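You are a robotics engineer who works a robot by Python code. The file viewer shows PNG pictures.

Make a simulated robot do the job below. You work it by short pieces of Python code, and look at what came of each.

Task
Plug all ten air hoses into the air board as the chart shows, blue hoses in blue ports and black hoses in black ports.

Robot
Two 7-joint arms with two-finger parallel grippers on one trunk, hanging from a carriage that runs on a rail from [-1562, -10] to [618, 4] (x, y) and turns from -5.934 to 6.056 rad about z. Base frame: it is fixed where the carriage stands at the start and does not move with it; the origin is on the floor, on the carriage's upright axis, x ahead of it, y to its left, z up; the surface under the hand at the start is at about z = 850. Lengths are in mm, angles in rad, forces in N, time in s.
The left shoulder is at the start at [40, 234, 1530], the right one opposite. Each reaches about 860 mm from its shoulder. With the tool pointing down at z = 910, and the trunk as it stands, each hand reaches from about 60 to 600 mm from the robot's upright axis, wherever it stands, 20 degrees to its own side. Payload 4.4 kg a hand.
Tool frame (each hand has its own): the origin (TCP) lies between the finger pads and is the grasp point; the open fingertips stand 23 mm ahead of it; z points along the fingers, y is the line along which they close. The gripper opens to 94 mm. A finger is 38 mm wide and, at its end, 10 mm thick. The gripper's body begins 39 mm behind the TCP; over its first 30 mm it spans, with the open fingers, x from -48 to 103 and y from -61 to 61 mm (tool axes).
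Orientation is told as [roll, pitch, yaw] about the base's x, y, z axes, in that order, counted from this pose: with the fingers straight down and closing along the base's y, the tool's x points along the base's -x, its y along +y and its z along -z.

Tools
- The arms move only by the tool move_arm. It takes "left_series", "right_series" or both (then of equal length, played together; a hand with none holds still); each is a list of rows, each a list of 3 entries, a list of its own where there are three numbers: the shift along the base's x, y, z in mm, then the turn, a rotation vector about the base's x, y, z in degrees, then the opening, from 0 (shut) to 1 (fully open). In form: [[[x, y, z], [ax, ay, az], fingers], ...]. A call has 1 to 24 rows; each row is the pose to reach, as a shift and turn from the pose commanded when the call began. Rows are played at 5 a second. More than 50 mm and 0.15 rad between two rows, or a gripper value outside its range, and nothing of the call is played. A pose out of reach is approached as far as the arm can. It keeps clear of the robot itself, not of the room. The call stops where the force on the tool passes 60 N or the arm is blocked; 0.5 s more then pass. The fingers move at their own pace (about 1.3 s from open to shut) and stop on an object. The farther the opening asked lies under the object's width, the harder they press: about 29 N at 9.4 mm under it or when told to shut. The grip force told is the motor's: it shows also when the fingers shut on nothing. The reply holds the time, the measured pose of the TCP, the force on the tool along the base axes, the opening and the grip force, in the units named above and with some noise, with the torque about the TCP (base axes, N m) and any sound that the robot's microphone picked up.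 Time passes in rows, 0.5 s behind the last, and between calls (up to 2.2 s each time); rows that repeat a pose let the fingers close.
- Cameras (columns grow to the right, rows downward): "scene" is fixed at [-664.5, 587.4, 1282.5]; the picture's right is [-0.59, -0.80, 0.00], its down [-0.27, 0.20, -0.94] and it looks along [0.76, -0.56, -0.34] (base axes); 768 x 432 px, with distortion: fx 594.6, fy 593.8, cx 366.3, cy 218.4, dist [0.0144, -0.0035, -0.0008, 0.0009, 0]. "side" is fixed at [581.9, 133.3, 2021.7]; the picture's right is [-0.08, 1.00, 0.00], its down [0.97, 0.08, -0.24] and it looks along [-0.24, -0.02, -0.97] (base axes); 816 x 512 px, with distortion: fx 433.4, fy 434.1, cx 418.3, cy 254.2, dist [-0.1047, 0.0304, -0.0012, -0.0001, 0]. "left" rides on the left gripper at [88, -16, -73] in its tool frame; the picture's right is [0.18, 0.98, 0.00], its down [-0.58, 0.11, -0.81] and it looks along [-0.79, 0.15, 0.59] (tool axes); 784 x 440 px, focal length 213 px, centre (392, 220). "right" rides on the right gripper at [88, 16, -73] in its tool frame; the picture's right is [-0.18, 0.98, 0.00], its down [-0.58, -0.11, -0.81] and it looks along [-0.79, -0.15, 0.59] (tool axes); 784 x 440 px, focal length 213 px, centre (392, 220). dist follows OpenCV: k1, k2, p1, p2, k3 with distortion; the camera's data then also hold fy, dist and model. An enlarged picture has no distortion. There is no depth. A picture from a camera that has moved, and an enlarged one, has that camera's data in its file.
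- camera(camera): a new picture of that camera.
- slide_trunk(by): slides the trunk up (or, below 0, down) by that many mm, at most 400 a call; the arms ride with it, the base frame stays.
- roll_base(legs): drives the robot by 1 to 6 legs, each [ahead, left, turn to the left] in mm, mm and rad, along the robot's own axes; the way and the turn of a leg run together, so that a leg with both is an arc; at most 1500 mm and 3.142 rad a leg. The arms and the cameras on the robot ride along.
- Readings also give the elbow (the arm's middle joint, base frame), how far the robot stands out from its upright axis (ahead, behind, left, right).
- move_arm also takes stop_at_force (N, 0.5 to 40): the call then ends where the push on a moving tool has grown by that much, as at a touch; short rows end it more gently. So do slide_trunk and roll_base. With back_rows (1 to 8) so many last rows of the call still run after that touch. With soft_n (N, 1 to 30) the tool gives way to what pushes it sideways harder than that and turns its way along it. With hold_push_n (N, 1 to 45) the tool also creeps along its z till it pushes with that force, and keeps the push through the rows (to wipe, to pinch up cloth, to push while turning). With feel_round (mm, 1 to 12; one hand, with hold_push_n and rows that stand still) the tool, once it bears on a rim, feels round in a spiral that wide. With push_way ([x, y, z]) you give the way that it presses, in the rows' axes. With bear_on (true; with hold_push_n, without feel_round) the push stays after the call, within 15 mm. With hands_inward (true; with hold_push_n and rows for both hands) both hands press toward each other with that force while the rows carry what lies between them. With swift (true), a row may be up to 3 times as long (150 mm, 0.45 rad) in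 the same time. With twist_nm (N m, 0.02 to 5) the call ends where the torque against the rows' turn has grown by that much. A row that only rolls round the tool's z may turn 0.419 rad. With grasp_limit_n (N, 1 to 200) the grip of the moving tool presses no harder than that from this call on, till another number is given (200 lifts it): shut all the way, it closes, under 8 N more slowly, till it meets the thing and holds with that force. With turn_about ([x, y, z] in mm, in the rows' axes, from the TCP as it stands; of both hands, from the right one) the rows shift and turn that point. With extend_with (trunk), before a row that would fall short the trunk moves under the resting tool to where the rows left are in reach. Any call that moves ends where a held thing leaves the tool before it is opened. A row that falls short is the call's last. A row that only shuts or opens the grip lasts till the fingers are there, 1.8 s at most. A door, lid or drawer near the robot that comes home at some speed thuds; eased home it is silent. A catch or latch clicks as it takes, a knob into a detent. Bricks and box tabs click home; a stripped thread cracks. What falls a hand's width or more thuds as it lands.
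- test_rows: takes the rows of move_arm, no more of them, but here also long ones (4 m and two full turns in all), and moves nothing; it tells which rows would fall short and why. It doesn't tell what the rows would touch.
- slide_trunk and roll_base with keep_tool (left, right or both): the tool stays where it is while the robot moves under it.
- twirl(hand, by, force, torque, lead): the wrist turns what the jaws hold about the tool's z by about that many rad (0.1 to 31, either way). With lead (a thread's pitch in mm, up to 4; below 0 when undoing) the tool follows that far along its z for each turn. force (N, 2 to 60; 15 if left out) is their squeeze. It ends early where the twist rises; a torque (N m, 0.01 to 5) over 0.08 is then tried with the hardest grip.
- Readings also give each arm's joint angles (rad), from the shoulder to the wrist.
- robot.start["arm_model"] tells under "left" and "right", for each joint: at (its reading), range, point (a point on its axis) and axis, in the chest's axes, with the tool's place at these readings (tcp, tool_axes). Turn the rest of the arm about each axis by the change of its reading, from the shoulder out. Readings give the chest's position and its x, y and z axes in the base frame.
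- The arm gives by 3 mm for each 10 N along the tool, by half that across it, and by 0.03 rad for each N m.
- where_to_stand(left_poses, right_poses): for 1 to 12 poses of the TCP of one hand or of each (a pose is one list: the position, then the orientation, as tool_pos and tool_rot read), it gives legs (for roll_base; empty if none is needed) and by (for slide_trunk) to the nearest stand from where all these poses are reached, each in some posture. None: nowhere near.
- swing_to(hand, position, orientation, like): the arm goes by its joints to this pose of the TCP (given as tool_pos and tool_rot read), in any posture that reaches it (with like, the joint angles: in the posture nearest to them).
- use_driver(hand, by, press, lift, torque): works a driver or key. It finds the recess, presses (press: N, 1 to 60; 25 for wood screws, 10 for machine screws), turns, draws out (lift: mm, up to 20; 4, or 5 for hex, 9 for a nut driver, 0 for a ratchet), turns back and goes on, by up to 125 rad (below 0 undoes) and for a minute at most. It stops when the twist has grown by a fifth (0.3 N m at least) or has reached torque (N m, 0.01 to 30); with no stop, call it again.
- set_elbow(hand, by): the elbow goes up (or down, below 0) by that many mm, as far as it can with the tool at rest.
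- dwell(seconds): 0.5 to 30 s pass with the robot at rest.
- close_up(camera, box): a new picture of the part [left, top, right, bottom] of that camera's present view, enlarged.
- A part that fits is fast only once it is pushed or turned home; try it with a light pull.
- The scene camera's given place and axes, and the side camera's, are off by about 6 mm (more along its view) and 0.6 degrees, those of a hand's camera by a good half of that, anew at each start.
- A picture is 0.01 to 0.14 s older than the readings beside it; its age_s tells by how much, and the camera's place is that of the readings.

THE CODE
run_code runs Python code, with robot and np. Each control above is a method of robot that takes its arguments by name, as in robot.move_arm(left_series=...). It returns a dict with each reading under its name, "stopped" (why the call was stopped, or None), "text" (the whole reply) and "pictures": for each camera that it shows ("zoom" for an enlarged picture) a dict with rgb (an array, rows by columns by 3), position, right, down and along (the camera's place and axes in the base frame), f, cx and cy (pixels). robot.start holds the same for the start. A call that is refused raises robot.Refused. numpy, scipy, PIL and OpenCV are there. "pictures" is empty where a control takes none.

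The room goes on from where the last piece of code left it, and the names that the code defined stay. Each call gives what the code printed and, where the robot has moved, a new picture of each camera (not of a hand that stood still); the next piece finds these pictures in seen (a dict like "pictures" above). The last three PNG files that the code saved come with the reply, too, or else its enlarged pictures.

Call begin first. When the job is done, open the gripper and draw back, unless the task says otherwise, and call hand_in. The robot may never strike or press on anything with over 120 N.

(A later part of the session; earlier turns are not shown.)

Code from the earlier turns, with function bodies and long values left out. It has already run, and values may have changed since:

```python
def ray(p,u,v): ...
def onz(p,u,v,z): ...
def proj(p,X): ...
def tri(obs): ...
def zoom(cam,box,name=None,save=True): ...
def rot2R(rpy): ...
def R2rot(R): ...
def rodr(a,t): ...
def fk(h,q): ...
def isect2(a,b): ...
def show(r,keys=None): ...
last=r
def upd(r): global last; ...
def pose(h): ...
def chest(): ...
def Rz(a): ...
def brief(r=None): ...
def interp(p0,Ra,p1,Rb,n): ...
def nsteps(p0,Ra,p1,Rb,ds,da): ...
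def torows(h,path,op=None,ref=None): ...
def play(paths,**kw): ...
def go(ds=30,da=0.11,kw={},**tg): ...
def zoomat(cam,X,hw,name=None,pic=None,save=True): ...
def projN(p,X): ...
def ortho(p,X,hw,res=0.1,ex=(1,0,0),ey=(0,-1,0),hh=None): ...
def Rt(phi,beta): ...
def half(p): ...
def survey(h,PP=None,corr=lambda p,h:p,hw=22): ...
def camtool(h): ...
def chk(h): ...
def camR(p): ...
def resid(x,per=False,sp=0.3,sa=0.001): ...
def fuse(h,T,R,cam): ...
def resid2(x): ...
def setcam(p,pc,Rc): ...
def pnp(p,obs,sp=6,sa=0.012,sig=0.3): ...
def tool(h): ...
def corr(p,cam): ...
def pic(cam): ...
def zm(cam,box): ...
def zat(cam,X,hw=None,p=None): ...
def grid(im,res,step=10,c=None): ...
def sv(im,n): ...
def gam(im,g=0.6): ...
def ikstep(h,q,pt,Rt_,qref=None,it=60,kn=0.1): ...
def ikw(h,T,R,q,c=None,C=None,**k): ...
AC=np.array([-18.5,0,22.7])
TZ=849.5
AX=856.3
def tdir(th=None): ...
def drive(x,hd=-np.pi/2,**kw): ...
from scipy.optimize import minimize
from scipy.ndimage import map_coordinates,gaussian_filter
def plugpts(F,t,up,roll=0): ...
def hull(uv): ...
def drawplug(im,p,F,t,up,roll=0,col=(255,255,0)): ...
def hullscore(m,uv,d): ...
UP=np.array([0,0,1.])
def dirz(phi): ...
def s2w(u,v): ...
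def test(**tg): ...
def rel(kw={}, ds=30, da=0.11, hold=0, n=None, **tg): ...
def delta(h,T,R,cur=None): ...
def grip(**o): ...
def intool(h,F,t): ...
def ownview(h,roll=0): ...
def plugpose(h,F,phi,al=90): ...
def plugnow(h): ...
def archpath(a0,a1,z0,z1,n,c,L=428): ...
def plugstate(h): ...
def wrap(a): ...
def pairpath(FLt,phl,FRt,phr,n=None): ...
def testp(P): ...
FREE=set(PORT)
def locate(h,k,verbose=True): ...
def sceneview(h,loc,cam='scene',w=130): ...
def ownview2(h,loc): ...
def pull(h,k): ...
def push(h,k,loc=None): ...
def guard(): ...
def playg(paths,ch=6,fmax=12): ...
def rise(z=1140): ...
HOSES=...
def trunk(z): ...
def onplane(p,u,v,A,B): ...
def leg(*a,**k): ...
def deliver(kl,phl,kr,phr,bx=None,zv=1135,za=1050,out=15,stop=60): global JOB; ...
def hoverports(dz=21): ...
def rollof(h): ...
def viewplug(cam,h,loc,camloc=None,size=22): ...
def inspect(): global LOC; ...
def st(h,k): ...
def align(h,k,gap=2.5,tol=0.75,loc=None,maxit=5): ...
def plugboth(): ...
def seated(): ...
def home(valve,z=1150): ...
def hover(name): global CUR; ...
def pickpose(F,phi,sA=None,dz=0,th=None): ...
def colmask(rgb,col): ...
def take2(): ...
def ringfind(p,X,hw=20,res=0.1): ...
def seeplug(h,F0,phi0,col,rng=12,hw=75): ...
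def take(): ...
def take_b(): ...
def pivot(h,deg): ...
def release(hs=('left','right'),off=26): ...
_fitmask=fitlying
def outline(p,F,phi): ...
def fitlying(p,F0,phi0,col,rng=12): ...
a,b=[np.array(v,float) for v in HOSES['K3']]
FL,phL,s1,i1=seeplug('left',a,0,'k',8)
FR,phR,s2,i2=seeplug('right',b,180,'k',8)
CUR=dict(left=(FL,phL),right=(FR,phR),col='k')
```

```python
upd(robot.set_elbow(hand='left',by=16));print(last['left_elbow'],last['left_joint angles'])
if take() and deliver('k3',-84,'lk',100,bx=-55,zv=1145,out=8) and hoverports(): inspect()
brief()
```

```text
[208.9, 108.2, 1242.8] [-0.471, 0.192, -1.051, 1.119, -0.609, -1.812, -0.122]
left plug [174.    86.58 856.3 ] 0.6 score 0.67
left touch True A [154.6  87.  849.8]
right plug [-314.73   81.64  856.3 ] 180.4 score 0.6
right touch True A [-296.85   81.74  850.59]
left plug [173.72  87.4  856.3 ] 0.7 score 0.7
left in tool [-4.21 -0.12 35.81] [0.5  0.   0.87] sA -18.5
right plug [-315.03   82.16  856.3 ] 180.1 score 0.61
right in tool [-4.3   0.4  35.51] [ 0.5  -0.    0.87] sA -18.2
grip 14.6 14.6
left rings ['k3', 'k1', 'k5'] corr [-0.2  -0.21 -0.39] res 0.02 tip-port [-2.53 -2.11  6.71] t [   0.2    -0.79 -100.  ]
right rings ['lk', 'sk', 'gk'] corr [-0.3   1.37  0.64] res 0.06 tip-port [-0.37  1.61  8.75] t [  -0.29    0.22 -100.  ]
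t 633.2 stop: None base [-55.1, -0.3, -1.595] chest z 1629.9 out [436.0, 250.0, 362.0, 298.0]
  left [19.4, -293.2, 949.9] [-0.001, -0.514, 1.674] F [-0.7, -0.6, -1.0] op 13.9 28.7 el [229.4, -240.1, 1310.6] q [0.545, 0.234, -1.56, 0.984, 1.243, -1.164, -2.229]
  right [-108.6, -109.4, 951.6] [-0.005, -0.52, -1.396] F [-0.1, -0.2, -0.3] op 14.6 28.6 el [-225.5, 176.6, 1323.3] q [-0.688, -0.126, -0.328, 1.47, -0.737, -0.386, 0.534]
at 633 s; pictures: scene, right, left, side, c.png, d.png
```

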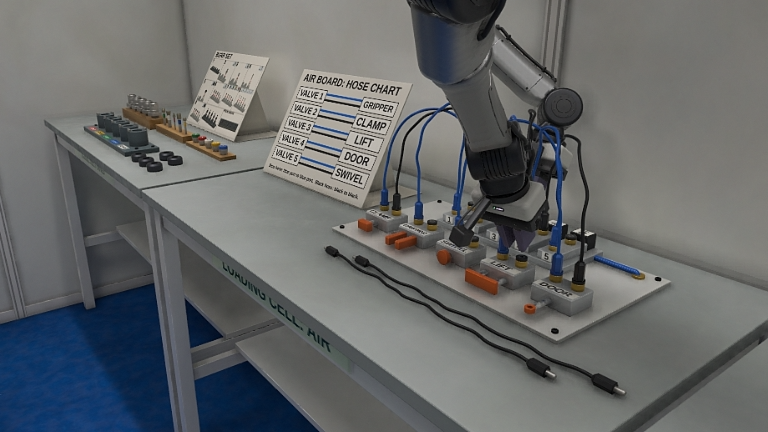

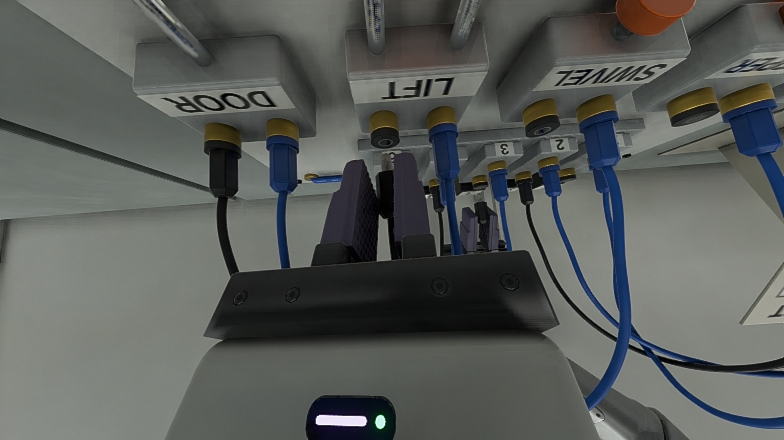

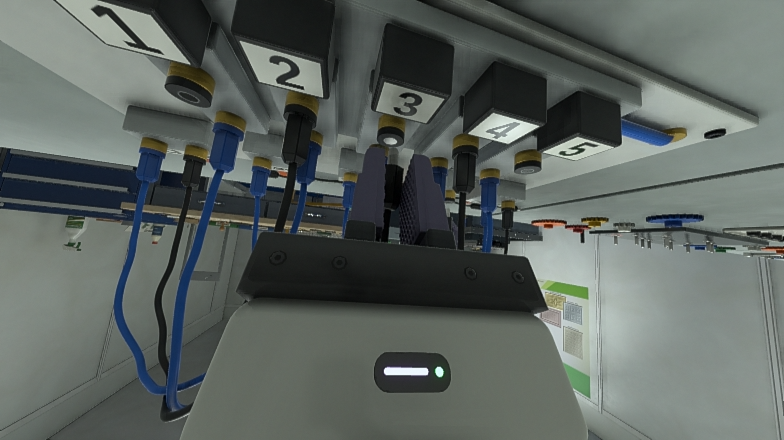

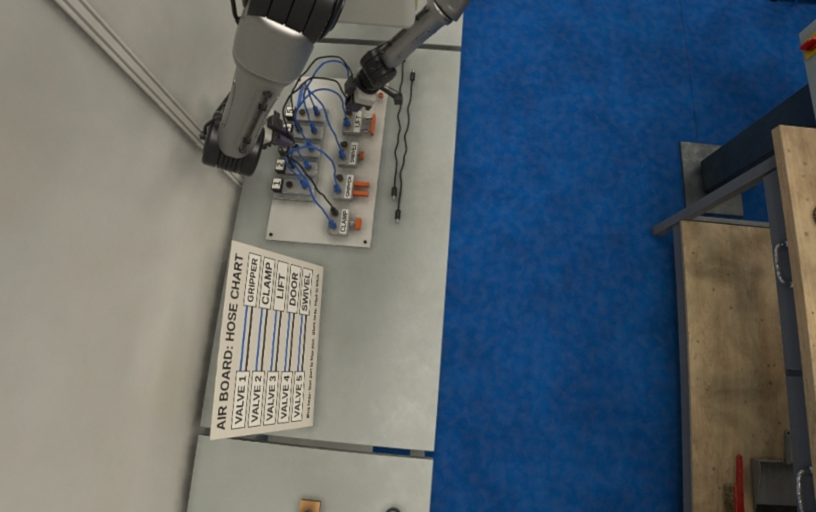

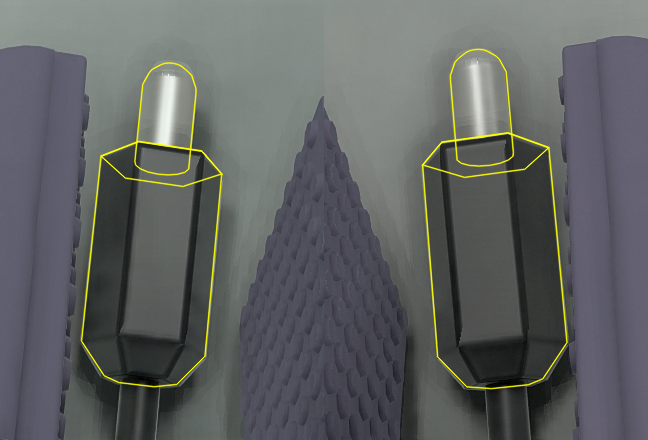

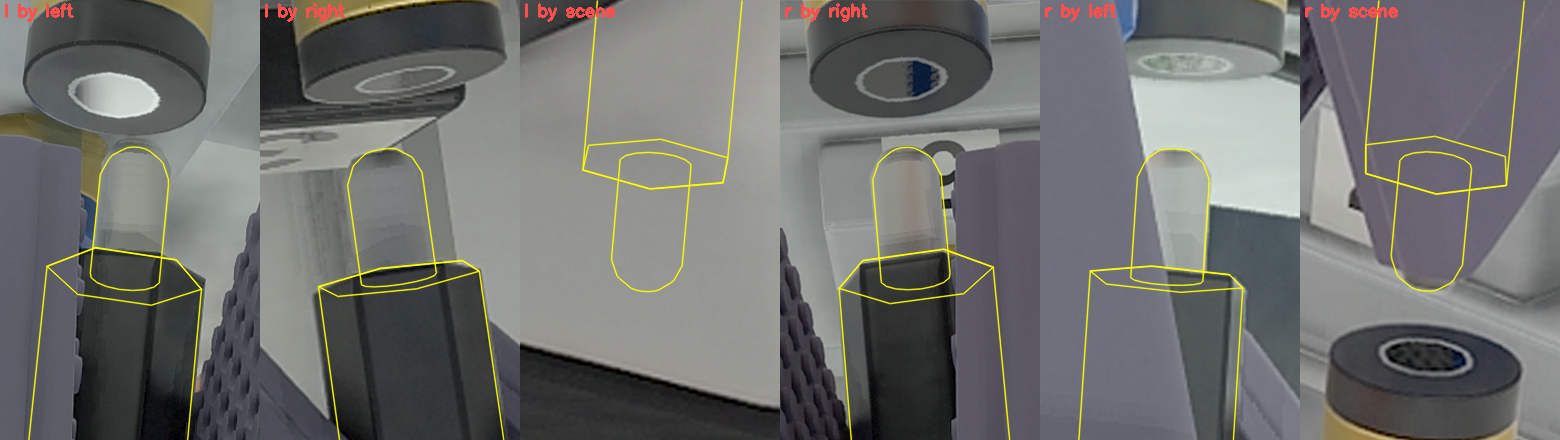

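```python
pivot('left',1.0)
if plugboth():
    release(off=19);print('out',last['stands out']);rise(1150);seated()
brief()
```

```text
left aligned 1 [-0.56 -0.06  2.92]
   left k3 F-port [-0.67  0.93  5.43] force [-0.1, -0.3, -1.3] op 13.7 | stopped in row 14  []
   left k3 F-port [-1.69 -0.01 -0.11] force [0.1, -2.4, -0.9] op 13.1 | stopped in row 19  ['heard: snap']
   left k3 F-port [-0.95  0.35 -0.63] force [0.5, -1.6, -0.8] op 13.0 | stopped in row 4 ( []
   right aligned 2 [-0.07 -0.37  2.72]
   right lk F-port [0.79 0.32 5.36] force [0.5, -0.1, -0.8] op 14.6 | stopped in row 15  []
   right lk F-port [ 0.95 -0.26 -0.6 ] force [1.4, -1.6, -0.4] op 14.6 | stopped in row 19  ['heard: snap']
   right lk F-port [ 0.25 -0.55 -0.34] force [2.2, -1.2, -1.3] op 14.6 | stopped in row 5 ( []
out [453.0, 260.0, 349.0, 298.0]
t 660.1 stop: None base [-55.1, -0.3, -1.595] chest z 1629.6 out [450.0, 342.0, 464.0, 311.0]
  left [25.2, -306.9, 1176.5] [0.005, -0.54, 1.67] F [-0.6, 0.7, 0.4] op 20.8 0.0 el [336.0, -286.2, 1382.9] q [0.752, 0.529, -1.461, 1.791, 1.349, -1.525, -1.789]
  right [-113.0, -85.0, 1179.3] [-0.003, -0.522, -1.396] F [-0.5, -0.5, 0.3] op 20.7 0.2 el [-283.5, 268.8, 1407.4] q [-1.012, 0.044, -0.609, 2.285, -0.682, -0.888, 0.372]
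  >> ["left joints allow a turn about the tool's z of: [1.222, -4.887]", "right joints allow a turn about the tool's z of: [0.698, -5.411]"]
at 660 s; pictures: scene, right, left, side, e.png
```

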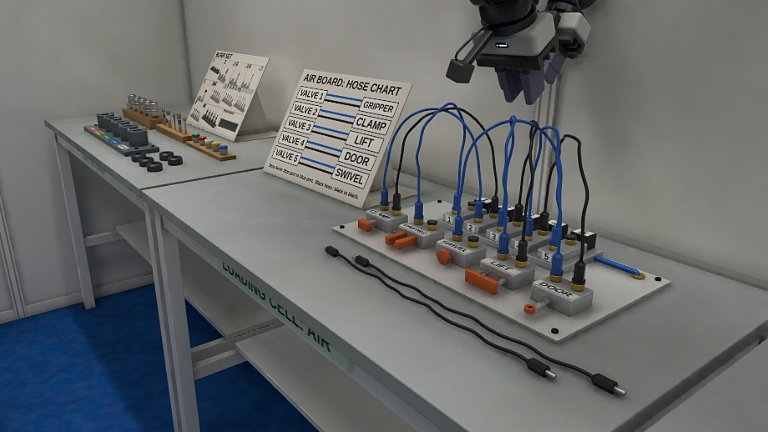

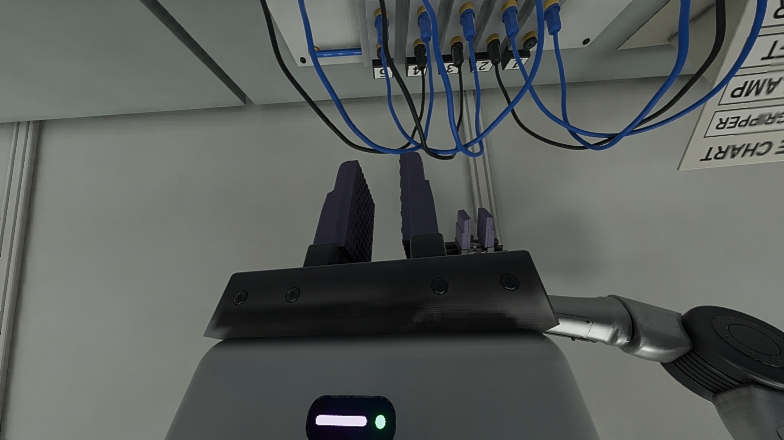

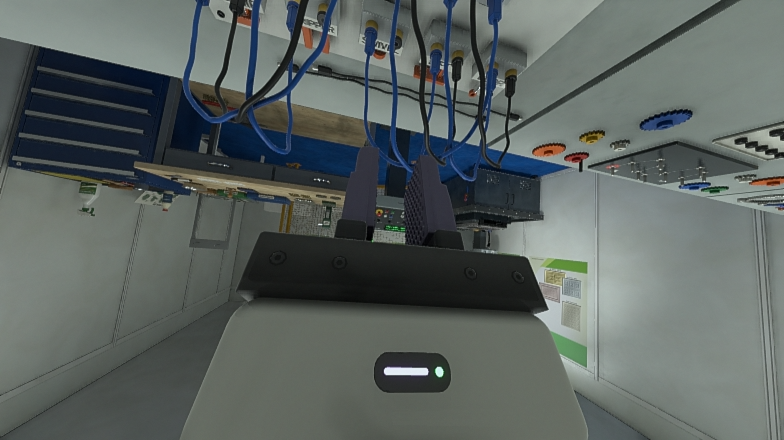

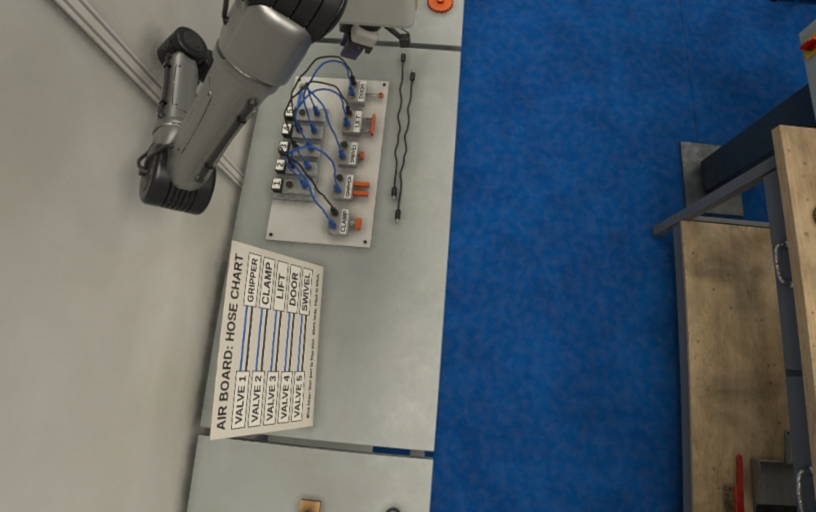

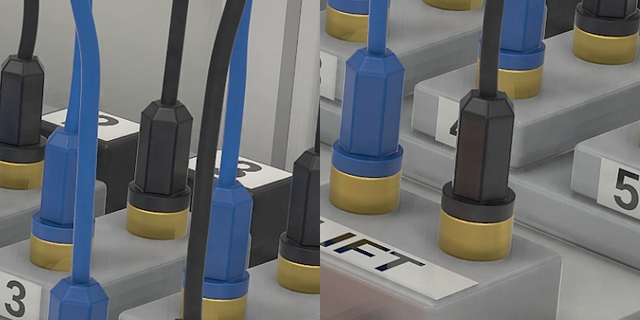

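```python
SA={'left':-18,'right':-20};PICKOP=24
if home('left') and hover('K2') and take() and deliver('sk',88,'k5',220,zv=1145) and hoverports(): inspect()
brief()
```

```text
left plug [198.18  40.89 856.3 ] 0.1 score 0.75
right plug [-290.46   40.37  856.3 ] 179.9 score 0.72
q [-0.419, 0.192, -1.002, 1.133, -0.616, -1.799, -0.206] [-0.319, 0.206, -1.19, 1.103, -0.476, -1.857, -0.145]
left plug [197.14  41.2  856.3 ] 0.2 score 0.62
left touch True A [178.97  39.8  854.5 ]
BAD TOUCH
t 676.1 stop: stopped in row 9 (left hand): the force on the tool changed by as much as was asked; the commanded pose now lies on the row's line, as far along as the tool got base [-55.1, -0.3, -1.595] chest z 1589.8 out [275.0, 157.0, 345.0, 353.0]
  left [168.6, 39.9, 882.5] [-0.001, 1.046, -3.14] F [-0.4, -0.5, 0.2] op 23.9 0.1 el [207.5, 70.1, 1233.6] q [-0.375, 0.138, -0.993, 0.962, -0.609, -1.705, -0.159]
  right [-259.6, 42.5, 892.5] [-0.009, 1.045, -0.014] F [-0.2, -0.5, -0.6] op 23.7 0.1 el [-321.4, 64.8, 1227.5] q [-0.307, 0.173, -1.187, 1.016, -0.476, -1.803, -0.119]
  >> ["left joints allow a turn about the tool's z of: [3.491, -3.316]", "stopped in row 9 (left hand): the force on the tool changed by as much as was asked; the commanded pose now lies on the row's line, as far along as the tool got"]
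at 676 s; pictures: scene, right, left, side, c.png
```

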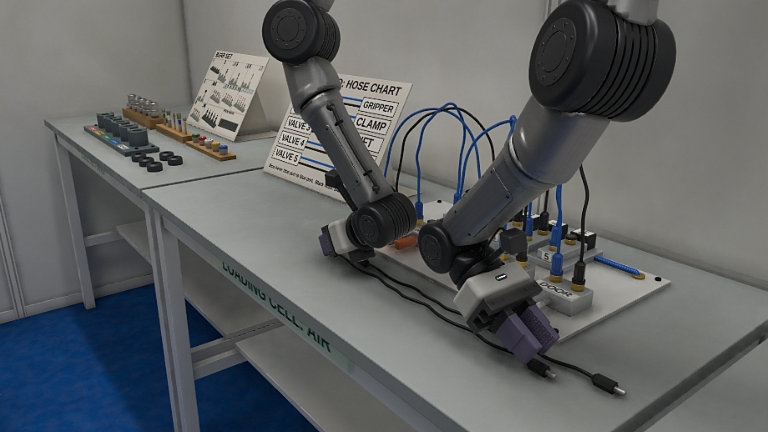

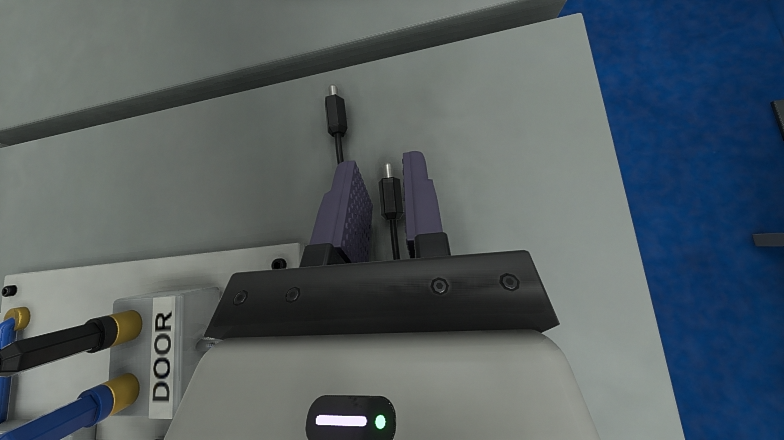

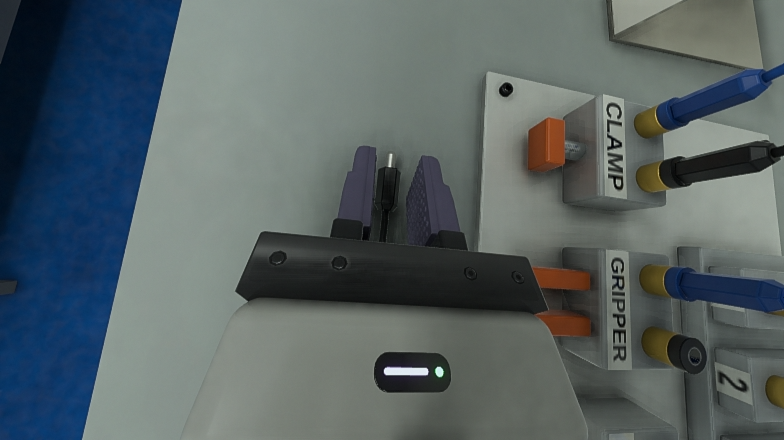

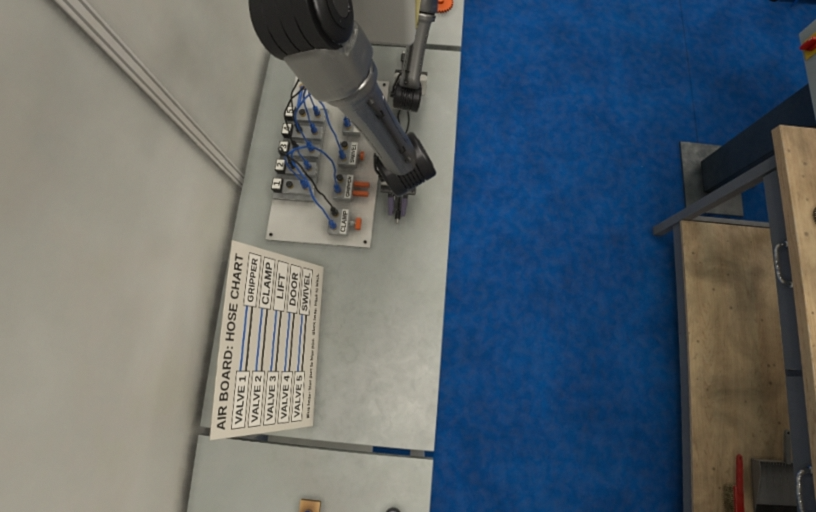

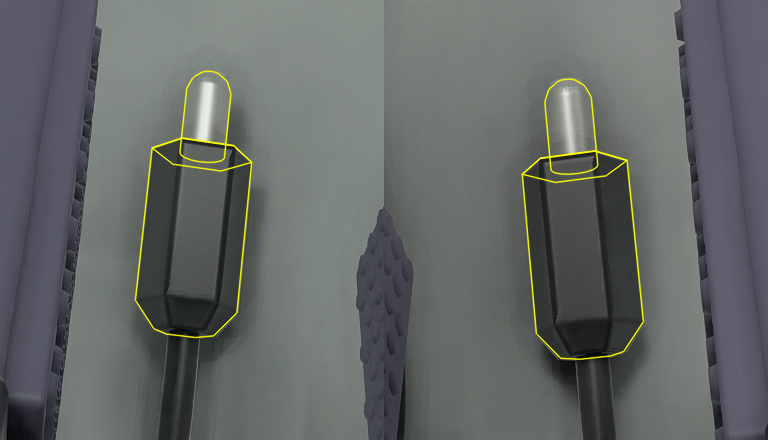

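```python
sv(gam(zat('scene',[120,35,865])['rgb'],.55),'e')
```

```text
at 676 s; pictures: e.png
```

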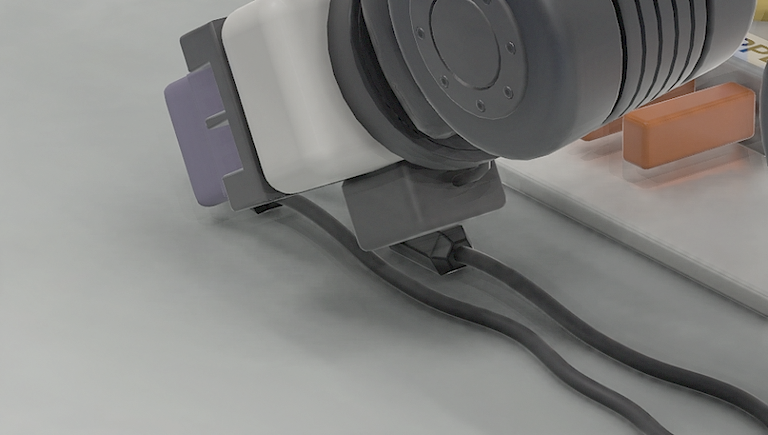

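```python
THH={'left':36,'right':30};SA['left']=-17.5
def pickpose(F,phi,sA=None,dz=0,th=None):
    h='left' if abs(wrap(phi))<90 else 'right'
    if sA is None: sA=SA[h]
    R=Rt(phi,-(90-(th or THH[h])));t=dirz(phi);A=np.r_[F[:2],TZ+dz]+t*sA;return A-R@AC,R
rel(left=([0,0,12],None),ds=4)
go(left=pickpose(*CUR['left'],dz=18),da=0.04);upd(robot.dwell(seconds=0.5))
if take() and deliver('sk',88,'k5',220,zv=1145) and hoverports(): inspect()
brief()
```

```text
left plug [198.26  41.05 856.3 ] 0.2 score 0.59
left touch True A [179.99  40.75 850.45]
right plug [-290.48   40.45  856.3 ] 179.5 score 0.51
right touch True A [-269.57   40.1   849.97]
left plug [197.31  43.83 856.3 ] 1.1 score 0.41
left in tool [-3.55 -2.95 33.05] [0.59 0.   0.81] sA -17.2
right plug [-290.19   40.69  856.3 ] 179.6 score 0.57
right in tool [-3.56 -0.06 36.8 ] [ 0.5  -0.    0.87] sA -19.7
grip 14.8 14.6
left rings ['sk', 'gk'] corr [-0.99 -0.42  0.5 ] res 0.04 tip-port [-0.71 -0.17  4.72] t [   0.34    0.1  -100.  ]
right rings ['k5'] corr [-0.03 -0.85 -1.18] res 0.01 tip-port [ 0.55 -1.53  6.45] t [   0.04   -0.6  -100.  ]
t 706.4 stop: None base [-55.1, -0.3, -1.595] chest z 1628.6 out [402.0, 219.0, 327.0, 397.0]
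  left [-0.1, -107.2, 943.9] [0.005, -0.631, -1.61] F [-0.4, -0.5, -1.0] op 14.8 29.5 el [197.5, 126.8, 1295.8] q [-0.546, 0.094, -0.703, 1.372, -1.187, -0.66, 1.48]
  right [-111.9, -285.4, 951.3] [-0.006, -0.522, 0.698] F [0.1, -0.1, 0.7] op 14.6 28.7 el [-384.5, -199.6, 1306.8] q [0.471, 0.321, -1.499, 1.124, 1.288, -0.852, -1.625]
at 706 s; pictures: scene, right, left, side, c.png, d.png
```

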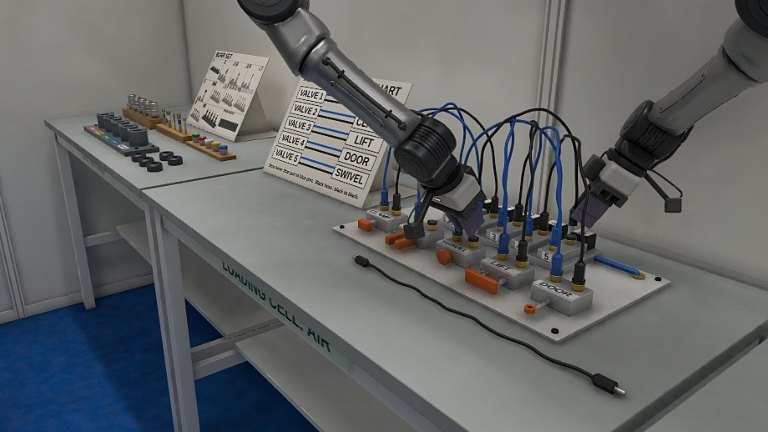

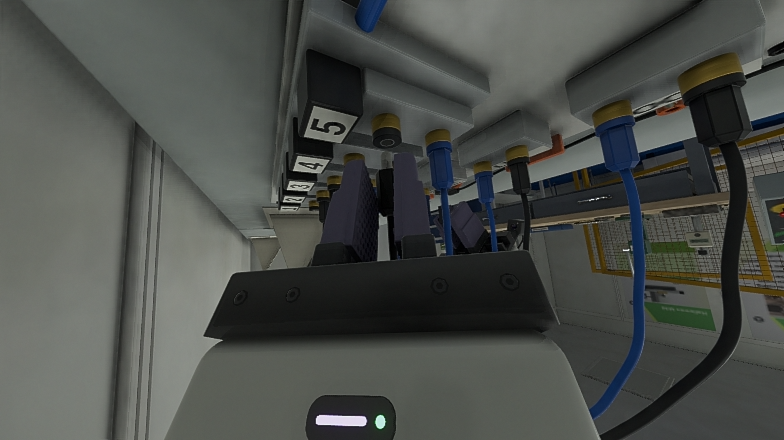

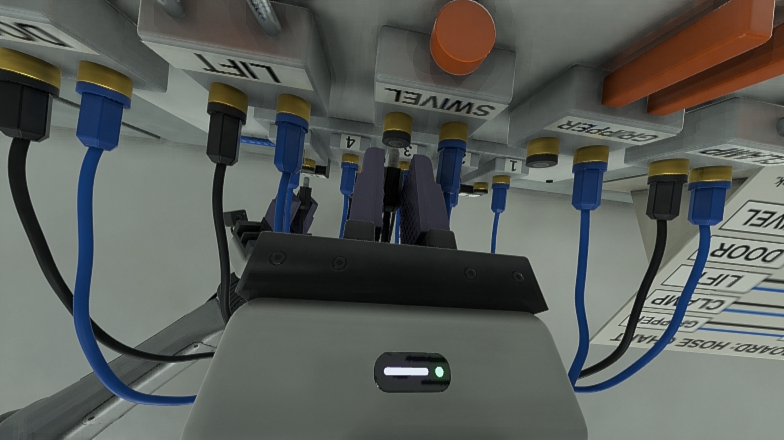

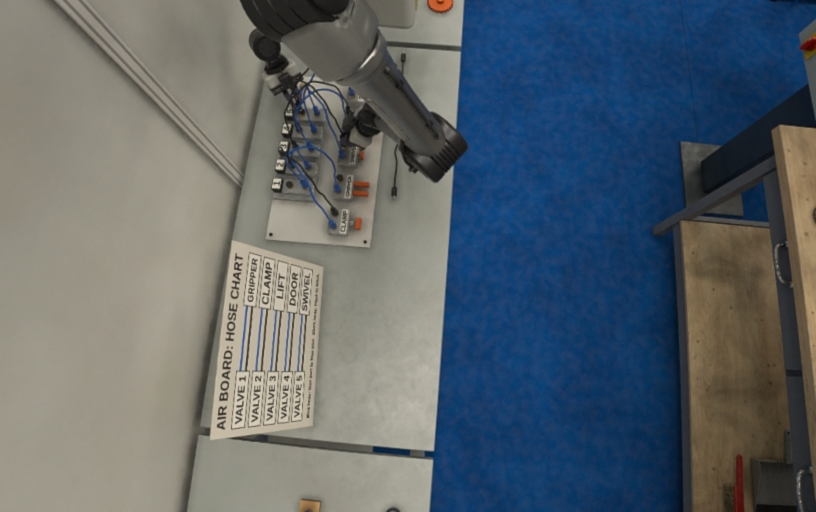

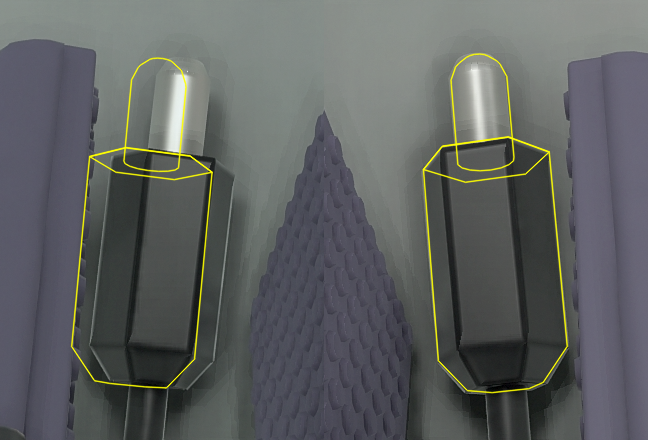

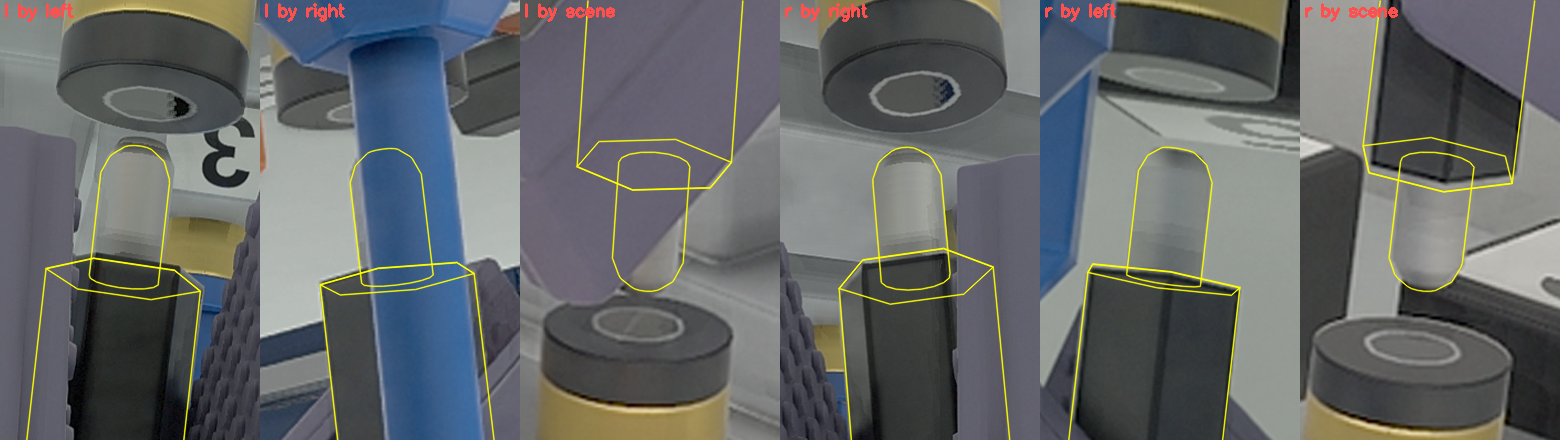

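```python
pivot('left',1.4)
if plugboth():
    release();rise(1150);seated()
brief()
```

```text
left aligned 2 [0.28 0.13 2.92]
   left sk F-port [0.09 0.83 6.01] force [0.2, 1.1, 0.8] op 14.8 | stopped in row 15  []
   left sk F-port [0.94 0.04 0.41] force [0.3, 0.4, -0.6] op 14.8 | stopped in row 18  ['heard: snap']
   left sk F-port [ 0.48 -0.71  0.8 ] force [1.7, -0.5, -0.7] op 14.8 | stopped in row 4 ( []
   right aligned 1 [-0.36  0.32  2.72]
   right k5 F-port [0.12 0.49 5.32] force [-0.6, 0.0, -2.3] op 14.6 | stopped in row 14  []
   right k5 F-port [-0.13  0.59 -1.41] force [0.0, 1.0, -0.3] op 14.6 | stopped in row 19  ['heard: snap']
   right k5 F-port [ 0.05  0.14 -0.94] force [-0.1, -0.8, 0.1] op 14.6 | stopped in row 3 ( []
t 732.2 stop: None base [-55.1, -0.3, -1.595] chest z 1628.1 out [418.0, 321.0, 366.0, 502.0]
  left [-3.2, -77.0, 1172.6] [-0.004, -0.656, -1.603] F [0.0, 0.1, 0.1] op 20.6 0.0 el [238.8, 231.5, 1382.3] q [-0.902, 0.202, -0.806, 2.194, -1.044, -0.974, 0.976]
  right [-132.2, -301.3, 1179.6] [0.005, -0.524, 0.687] F [0.2, 0.1, 0.0] op 20.6 0.0 el [-492.9, -235.1, 1381.2] q [0.682, 0.639, -1.424, 1.923, 1.246, -1.187, -1.124]
  >> ["left joints allow a turn about the tool's z of: [4.887, -2.269]", "right joints allow a turn about the tool's z of: [4.712, -1.92]"]
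at 732 s; pictures: scene, right, left, side, e.png
```

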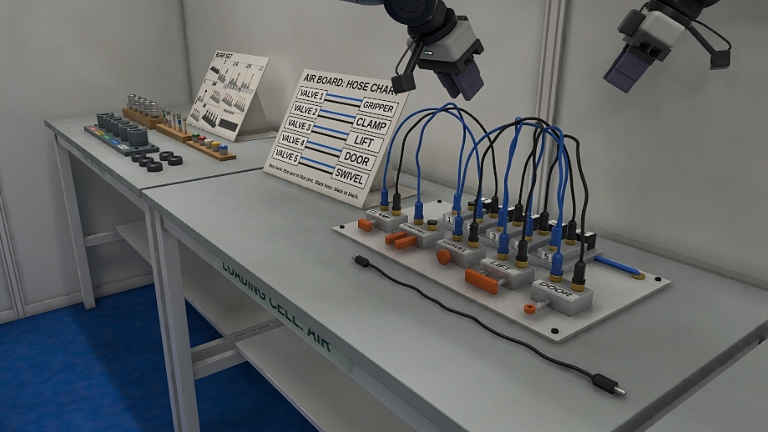

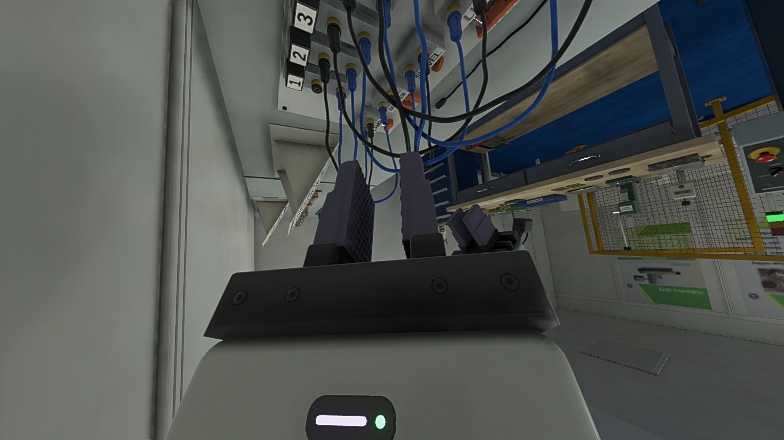

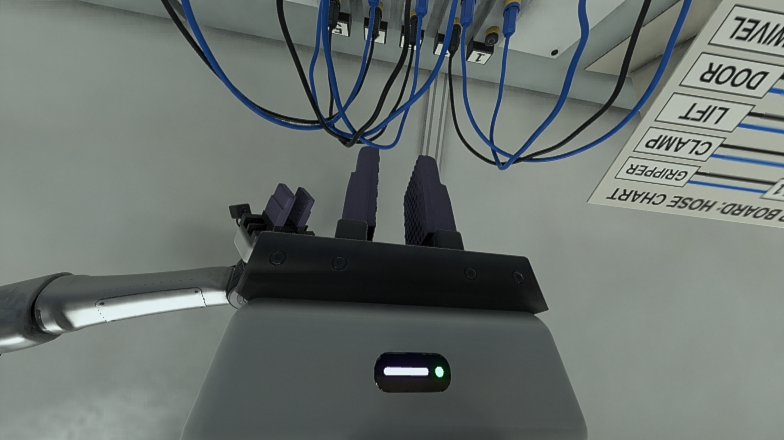

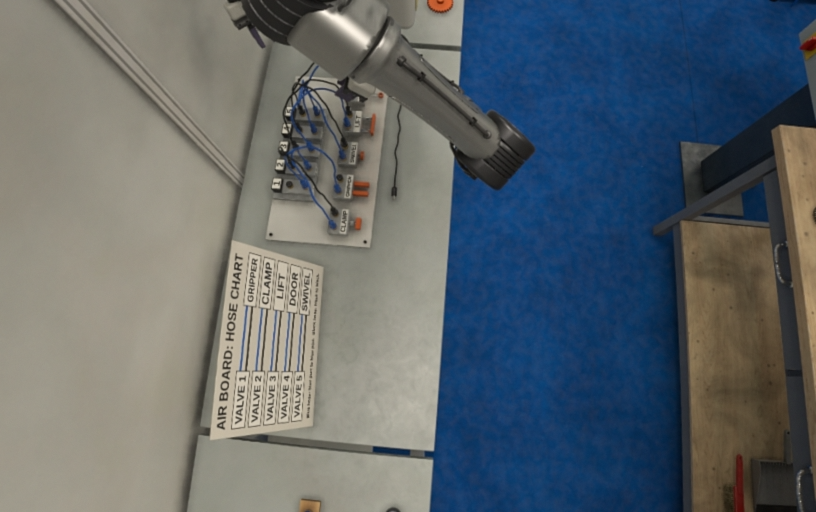

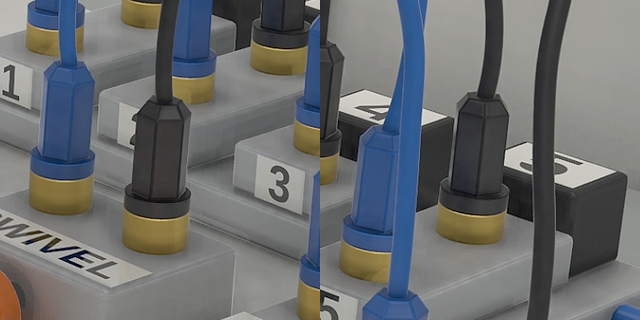

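```python
SA={'left':-20,'right':-18};THH={'left':30,'right':30};PICKOP=25
HOSES['K1']=((129,24),(-358,2))
print(home('right') and hover('K1'));brief()
```

```text
left plug [128.23  24.89 856.3 ] 2.3 score 0.73
right plug [-357.98    3.33  856.3 ] 182.3 score 0.73
q [-0.171, 0.251, -1.445, 1.119, -0.161, -1.908, 0.021] [-0.271, 0.223, -1.169, 1.138, -0.463, -1.862, -0.209]
True
t 747.7 stop: None base [-118.1, 1.5, -1.6] chest z 1590.7 out [275.0, 118.0, 373.0, 372.0]
  left [97.8, 23.0, 909.1] [0.002, 1.048, -3.139] F [0.9, 0.8, 0.1] op 35.6 0.1 el [186.5, 8.9, 1222.4] q [-0.171, 0.251, -1.445, 1.119, -0.161, -1.908, 0.021]
  right [-327.2, 1.5, 909.2] [0.005, 1.049, -0.002] F [-0.1, -0.5, 0.1] op 35.7 0.1 el [-403.3, 52.7, 1230.0] q [-0.271, 0.223, -1.169, 1.138, -0.463, -1.862, -0.209]
at 748 s; pictures: scene, right, left, side, c.png
```

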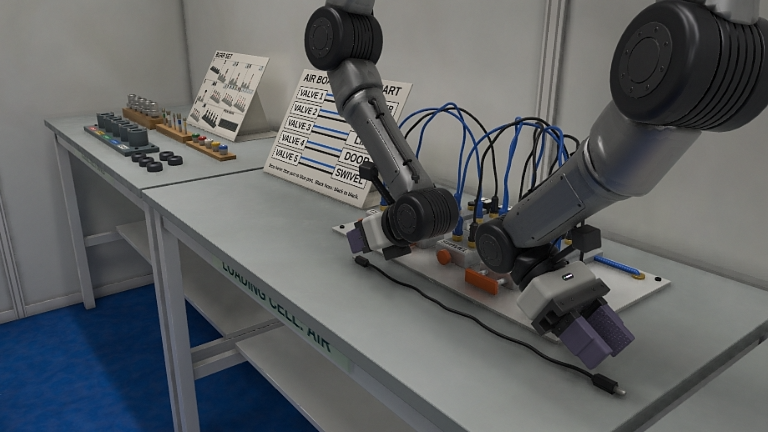

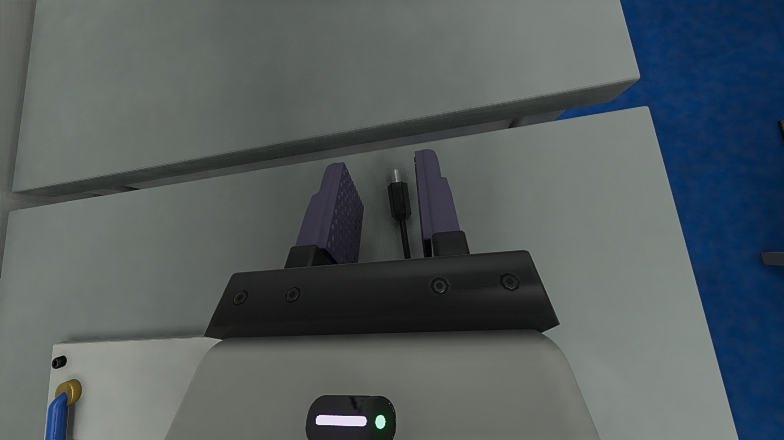

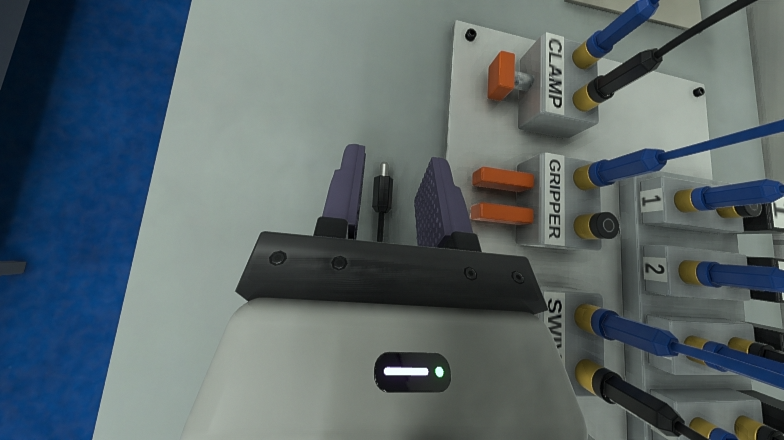

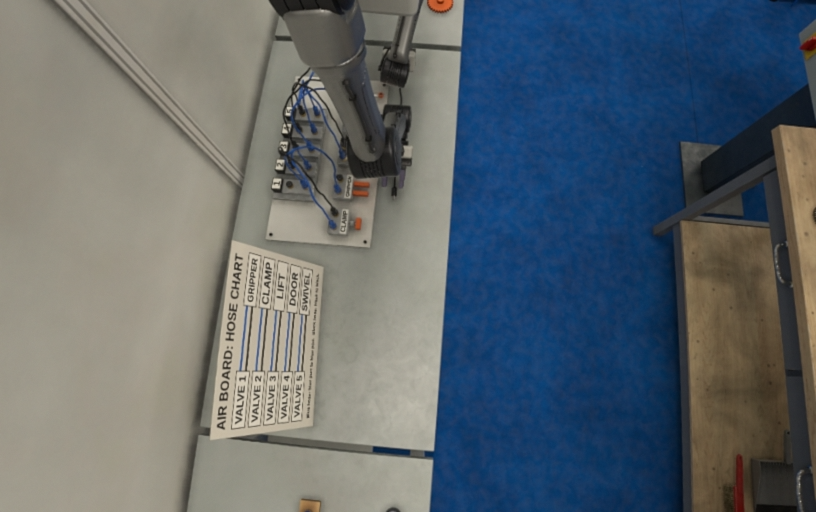

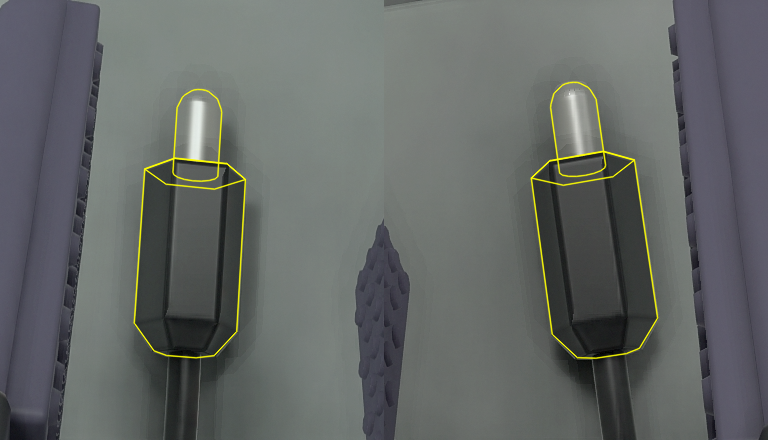

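```python
upd(robot.set_elbow(hand='left',by=14));print(last['left_elbow'],last['left_joint angles'])
if take() and deliver('k1',-64,'gk',96,bx=110,zv=1150,out=12) and hoverports(): inspect()
brief()
```

```text
[171.1, 56.6, 1234.7] [-0.326, 0.206, -1.133, 1.115, -0.476, -1.848, -0.157]
left plug [128.16  24.33 856.3 ] 2.5 score 0.65
left touch True A [108.38  24.43 850.15]
right plug [-358.43    3.96  856.3 ] 182.6 score 0.45
right touch True A [-339.97    3.84  850.06]
left plug [128.42  24.59 856.3 ] 2.6 score 0.6
left in tool [-3.24  0.62 37.04] [ 0.5  -0.    0.87] sA -20.0
right plug [-358.4     3.39  856.3 ] 182.2 score 0.44
right in tool [-4.14  0.31 35.5 ] [0.5  0.   0.87] sA -18.3
grip 15.0 14.4
left rings ['k1'] corr [0.43 0.37 0.14] res 0.01 tip-port [ 1.2  -0.73  9.38] t [  -0.03    0.6  -100.  ]
right rings ['gk'] corr [-0.42  0.18 -0.35] res 0.01 tip-port [ 0.42 -0.45  6.85] t [  -0.3     0.25 -100.  ]
t 780.4 stop: None base [112.8, -1.6, -1.604] chest z 1629.2 out [427.0, 236.0, 361.0, 298.0]
  left [144.8, -289.0, 954.7] [-0.003, -0.529, 2.029] F [-0.5, -0.4, -0.1] op 15.0 29.0 el [394.7, -232.1, 1306.6] q [0.518, 0.227, -1.522, 1.019, 1.299, -1.044, -1.93]
  right [101.6, -108.3, 950.6] [-0.003, -0.518, -1.463] F [0.6, 0.2, 0.1] op 14.4 28.8 el [-54.5, 160.7, 1310.8] q [-0.627, -0.124, -0.478, 1.389, -0.991, -0.506, 0.911]
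at 780 s; pictures: scene, right, left, side, c.png, d.png
```

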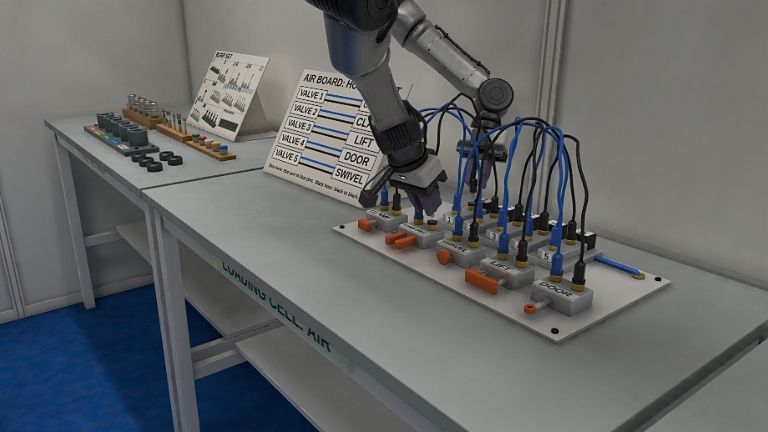

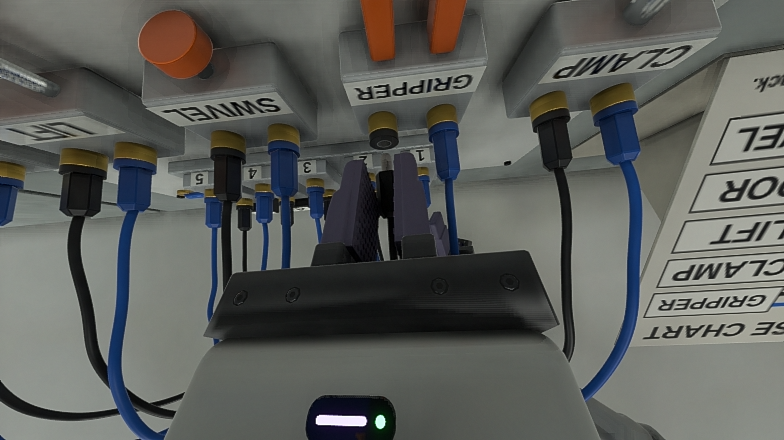

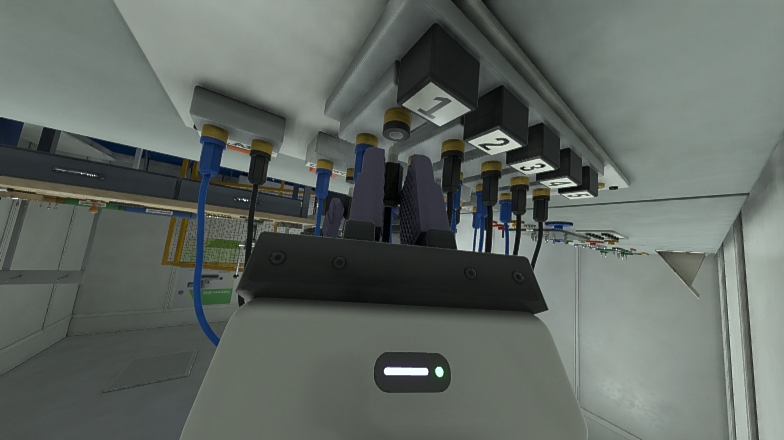

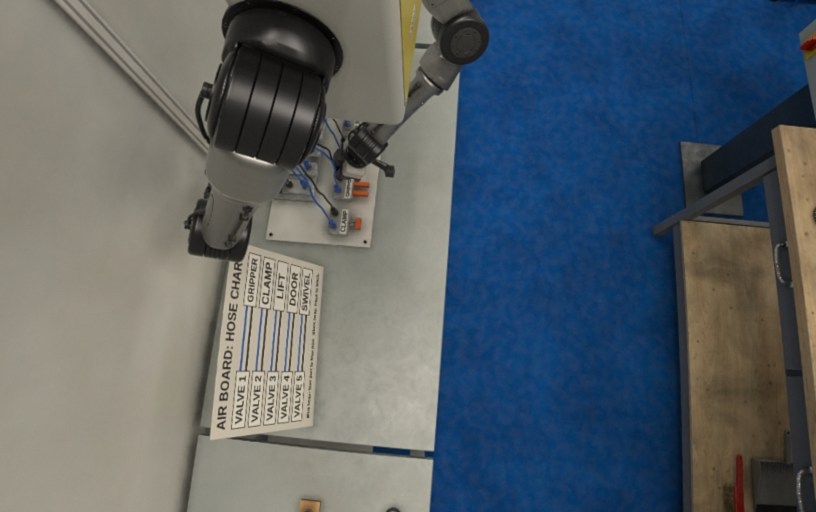

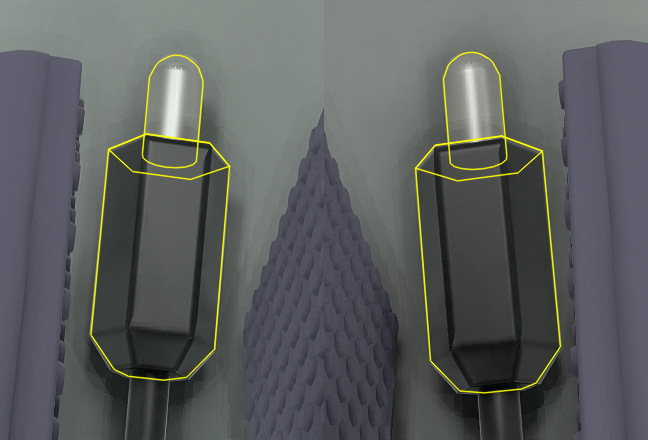

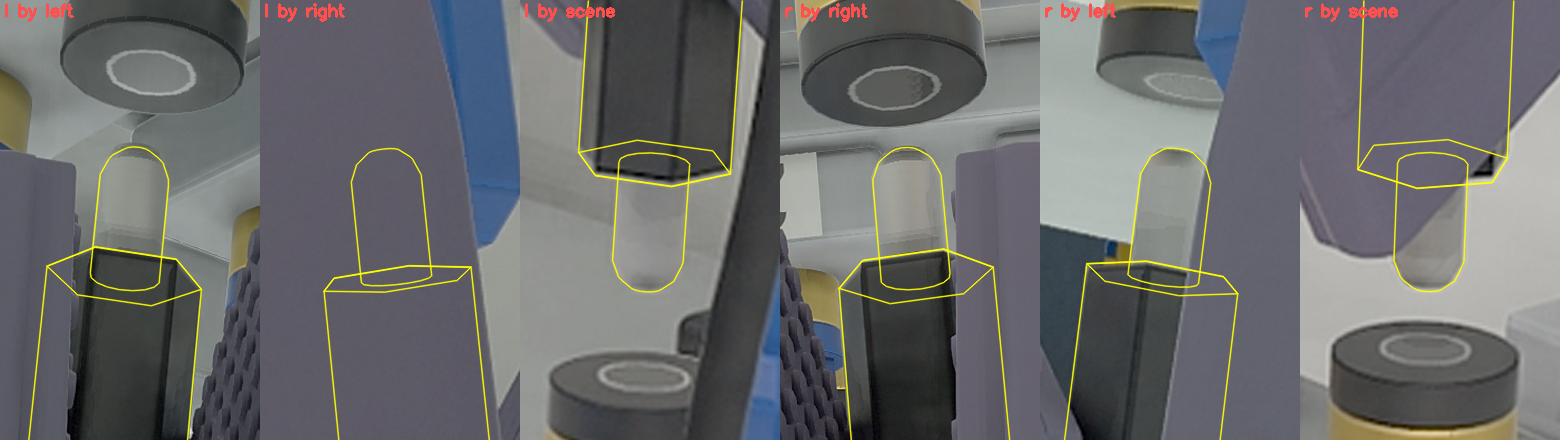

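```python
if plugboth():
    release(off=20);print('out',last['stands out']);rise(1155);seated()
brief();print('free ports',FREE)
```

```text
left aligned 1 [0.47 0.54 1.33]
   left k1 F-port [-0.62 -0.    5.21] force [-0.1, -0.6, 0.1] op 15.0 | stopped in row 13  []
   left k1 F-port [-0.51 -0.19 -0.48] force [-0.1, 1.0, 0.7] op 15.0 | stopped in row 18  ['heard: snap']
   left k1 F-port [-0.93 -0.42 -0.6 ] force [-1.4, -1.1, -1.1] op 15.0 | stopped in row 5 ( []
   right aligned 3 [-0.03  0.53  2.74]
   right gk F-port [-0.41 -0.26  4.68] force [0.6, -0.7, -0.9] op 14.4 | stopped in row 14  []
   right gk F-port [ 0.56 -0.03  0.03] force [-1.0, -2.1, -0.5] op 14.4 | stopped in row 19  ['heard: snap']
   right gk F-port [ 0.5  -0.02  0.02] force [0.4, -2.8, -0.5] op 14.4 | stopped in row 4 ( []
out [442.0, 246.0, 355.0, 297.0]
t 808.4 stop: None base [112.8, -1.6, -1.604] chest z 1628.5 out [440.0, 333.0, 462.0, 305.0]
  left [155.6, -307.2, 1184.9] [-0.001, -0.524, 2.025] F [-0.7, -0.1, 0.6] op 20.7 0.0 el [501.1, -282.8, 1380.9] q [0.733, 0.524, -1.436, 1.838, 1.321, -1.377, -1.435]
  right [98.8, -82.6, 1186.2] [0.005, -0.517, -1.467] F [0.3, 1.2, -0.2] op 20.5 0.1 el [-93.6, 259.4, 1394.0] q [-0.955, 0.007, -0.756, 2.22, -0.857, -0.984, 0.548]
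  >> ["left joints allow a turn about the tool's z of: [1.571, -4.712]", "right joints allow a turn about the tool's z of: [0.698, -5.585]"]
free ports set()
at 808 s; pictures: scene, right, left, side, e.png
```

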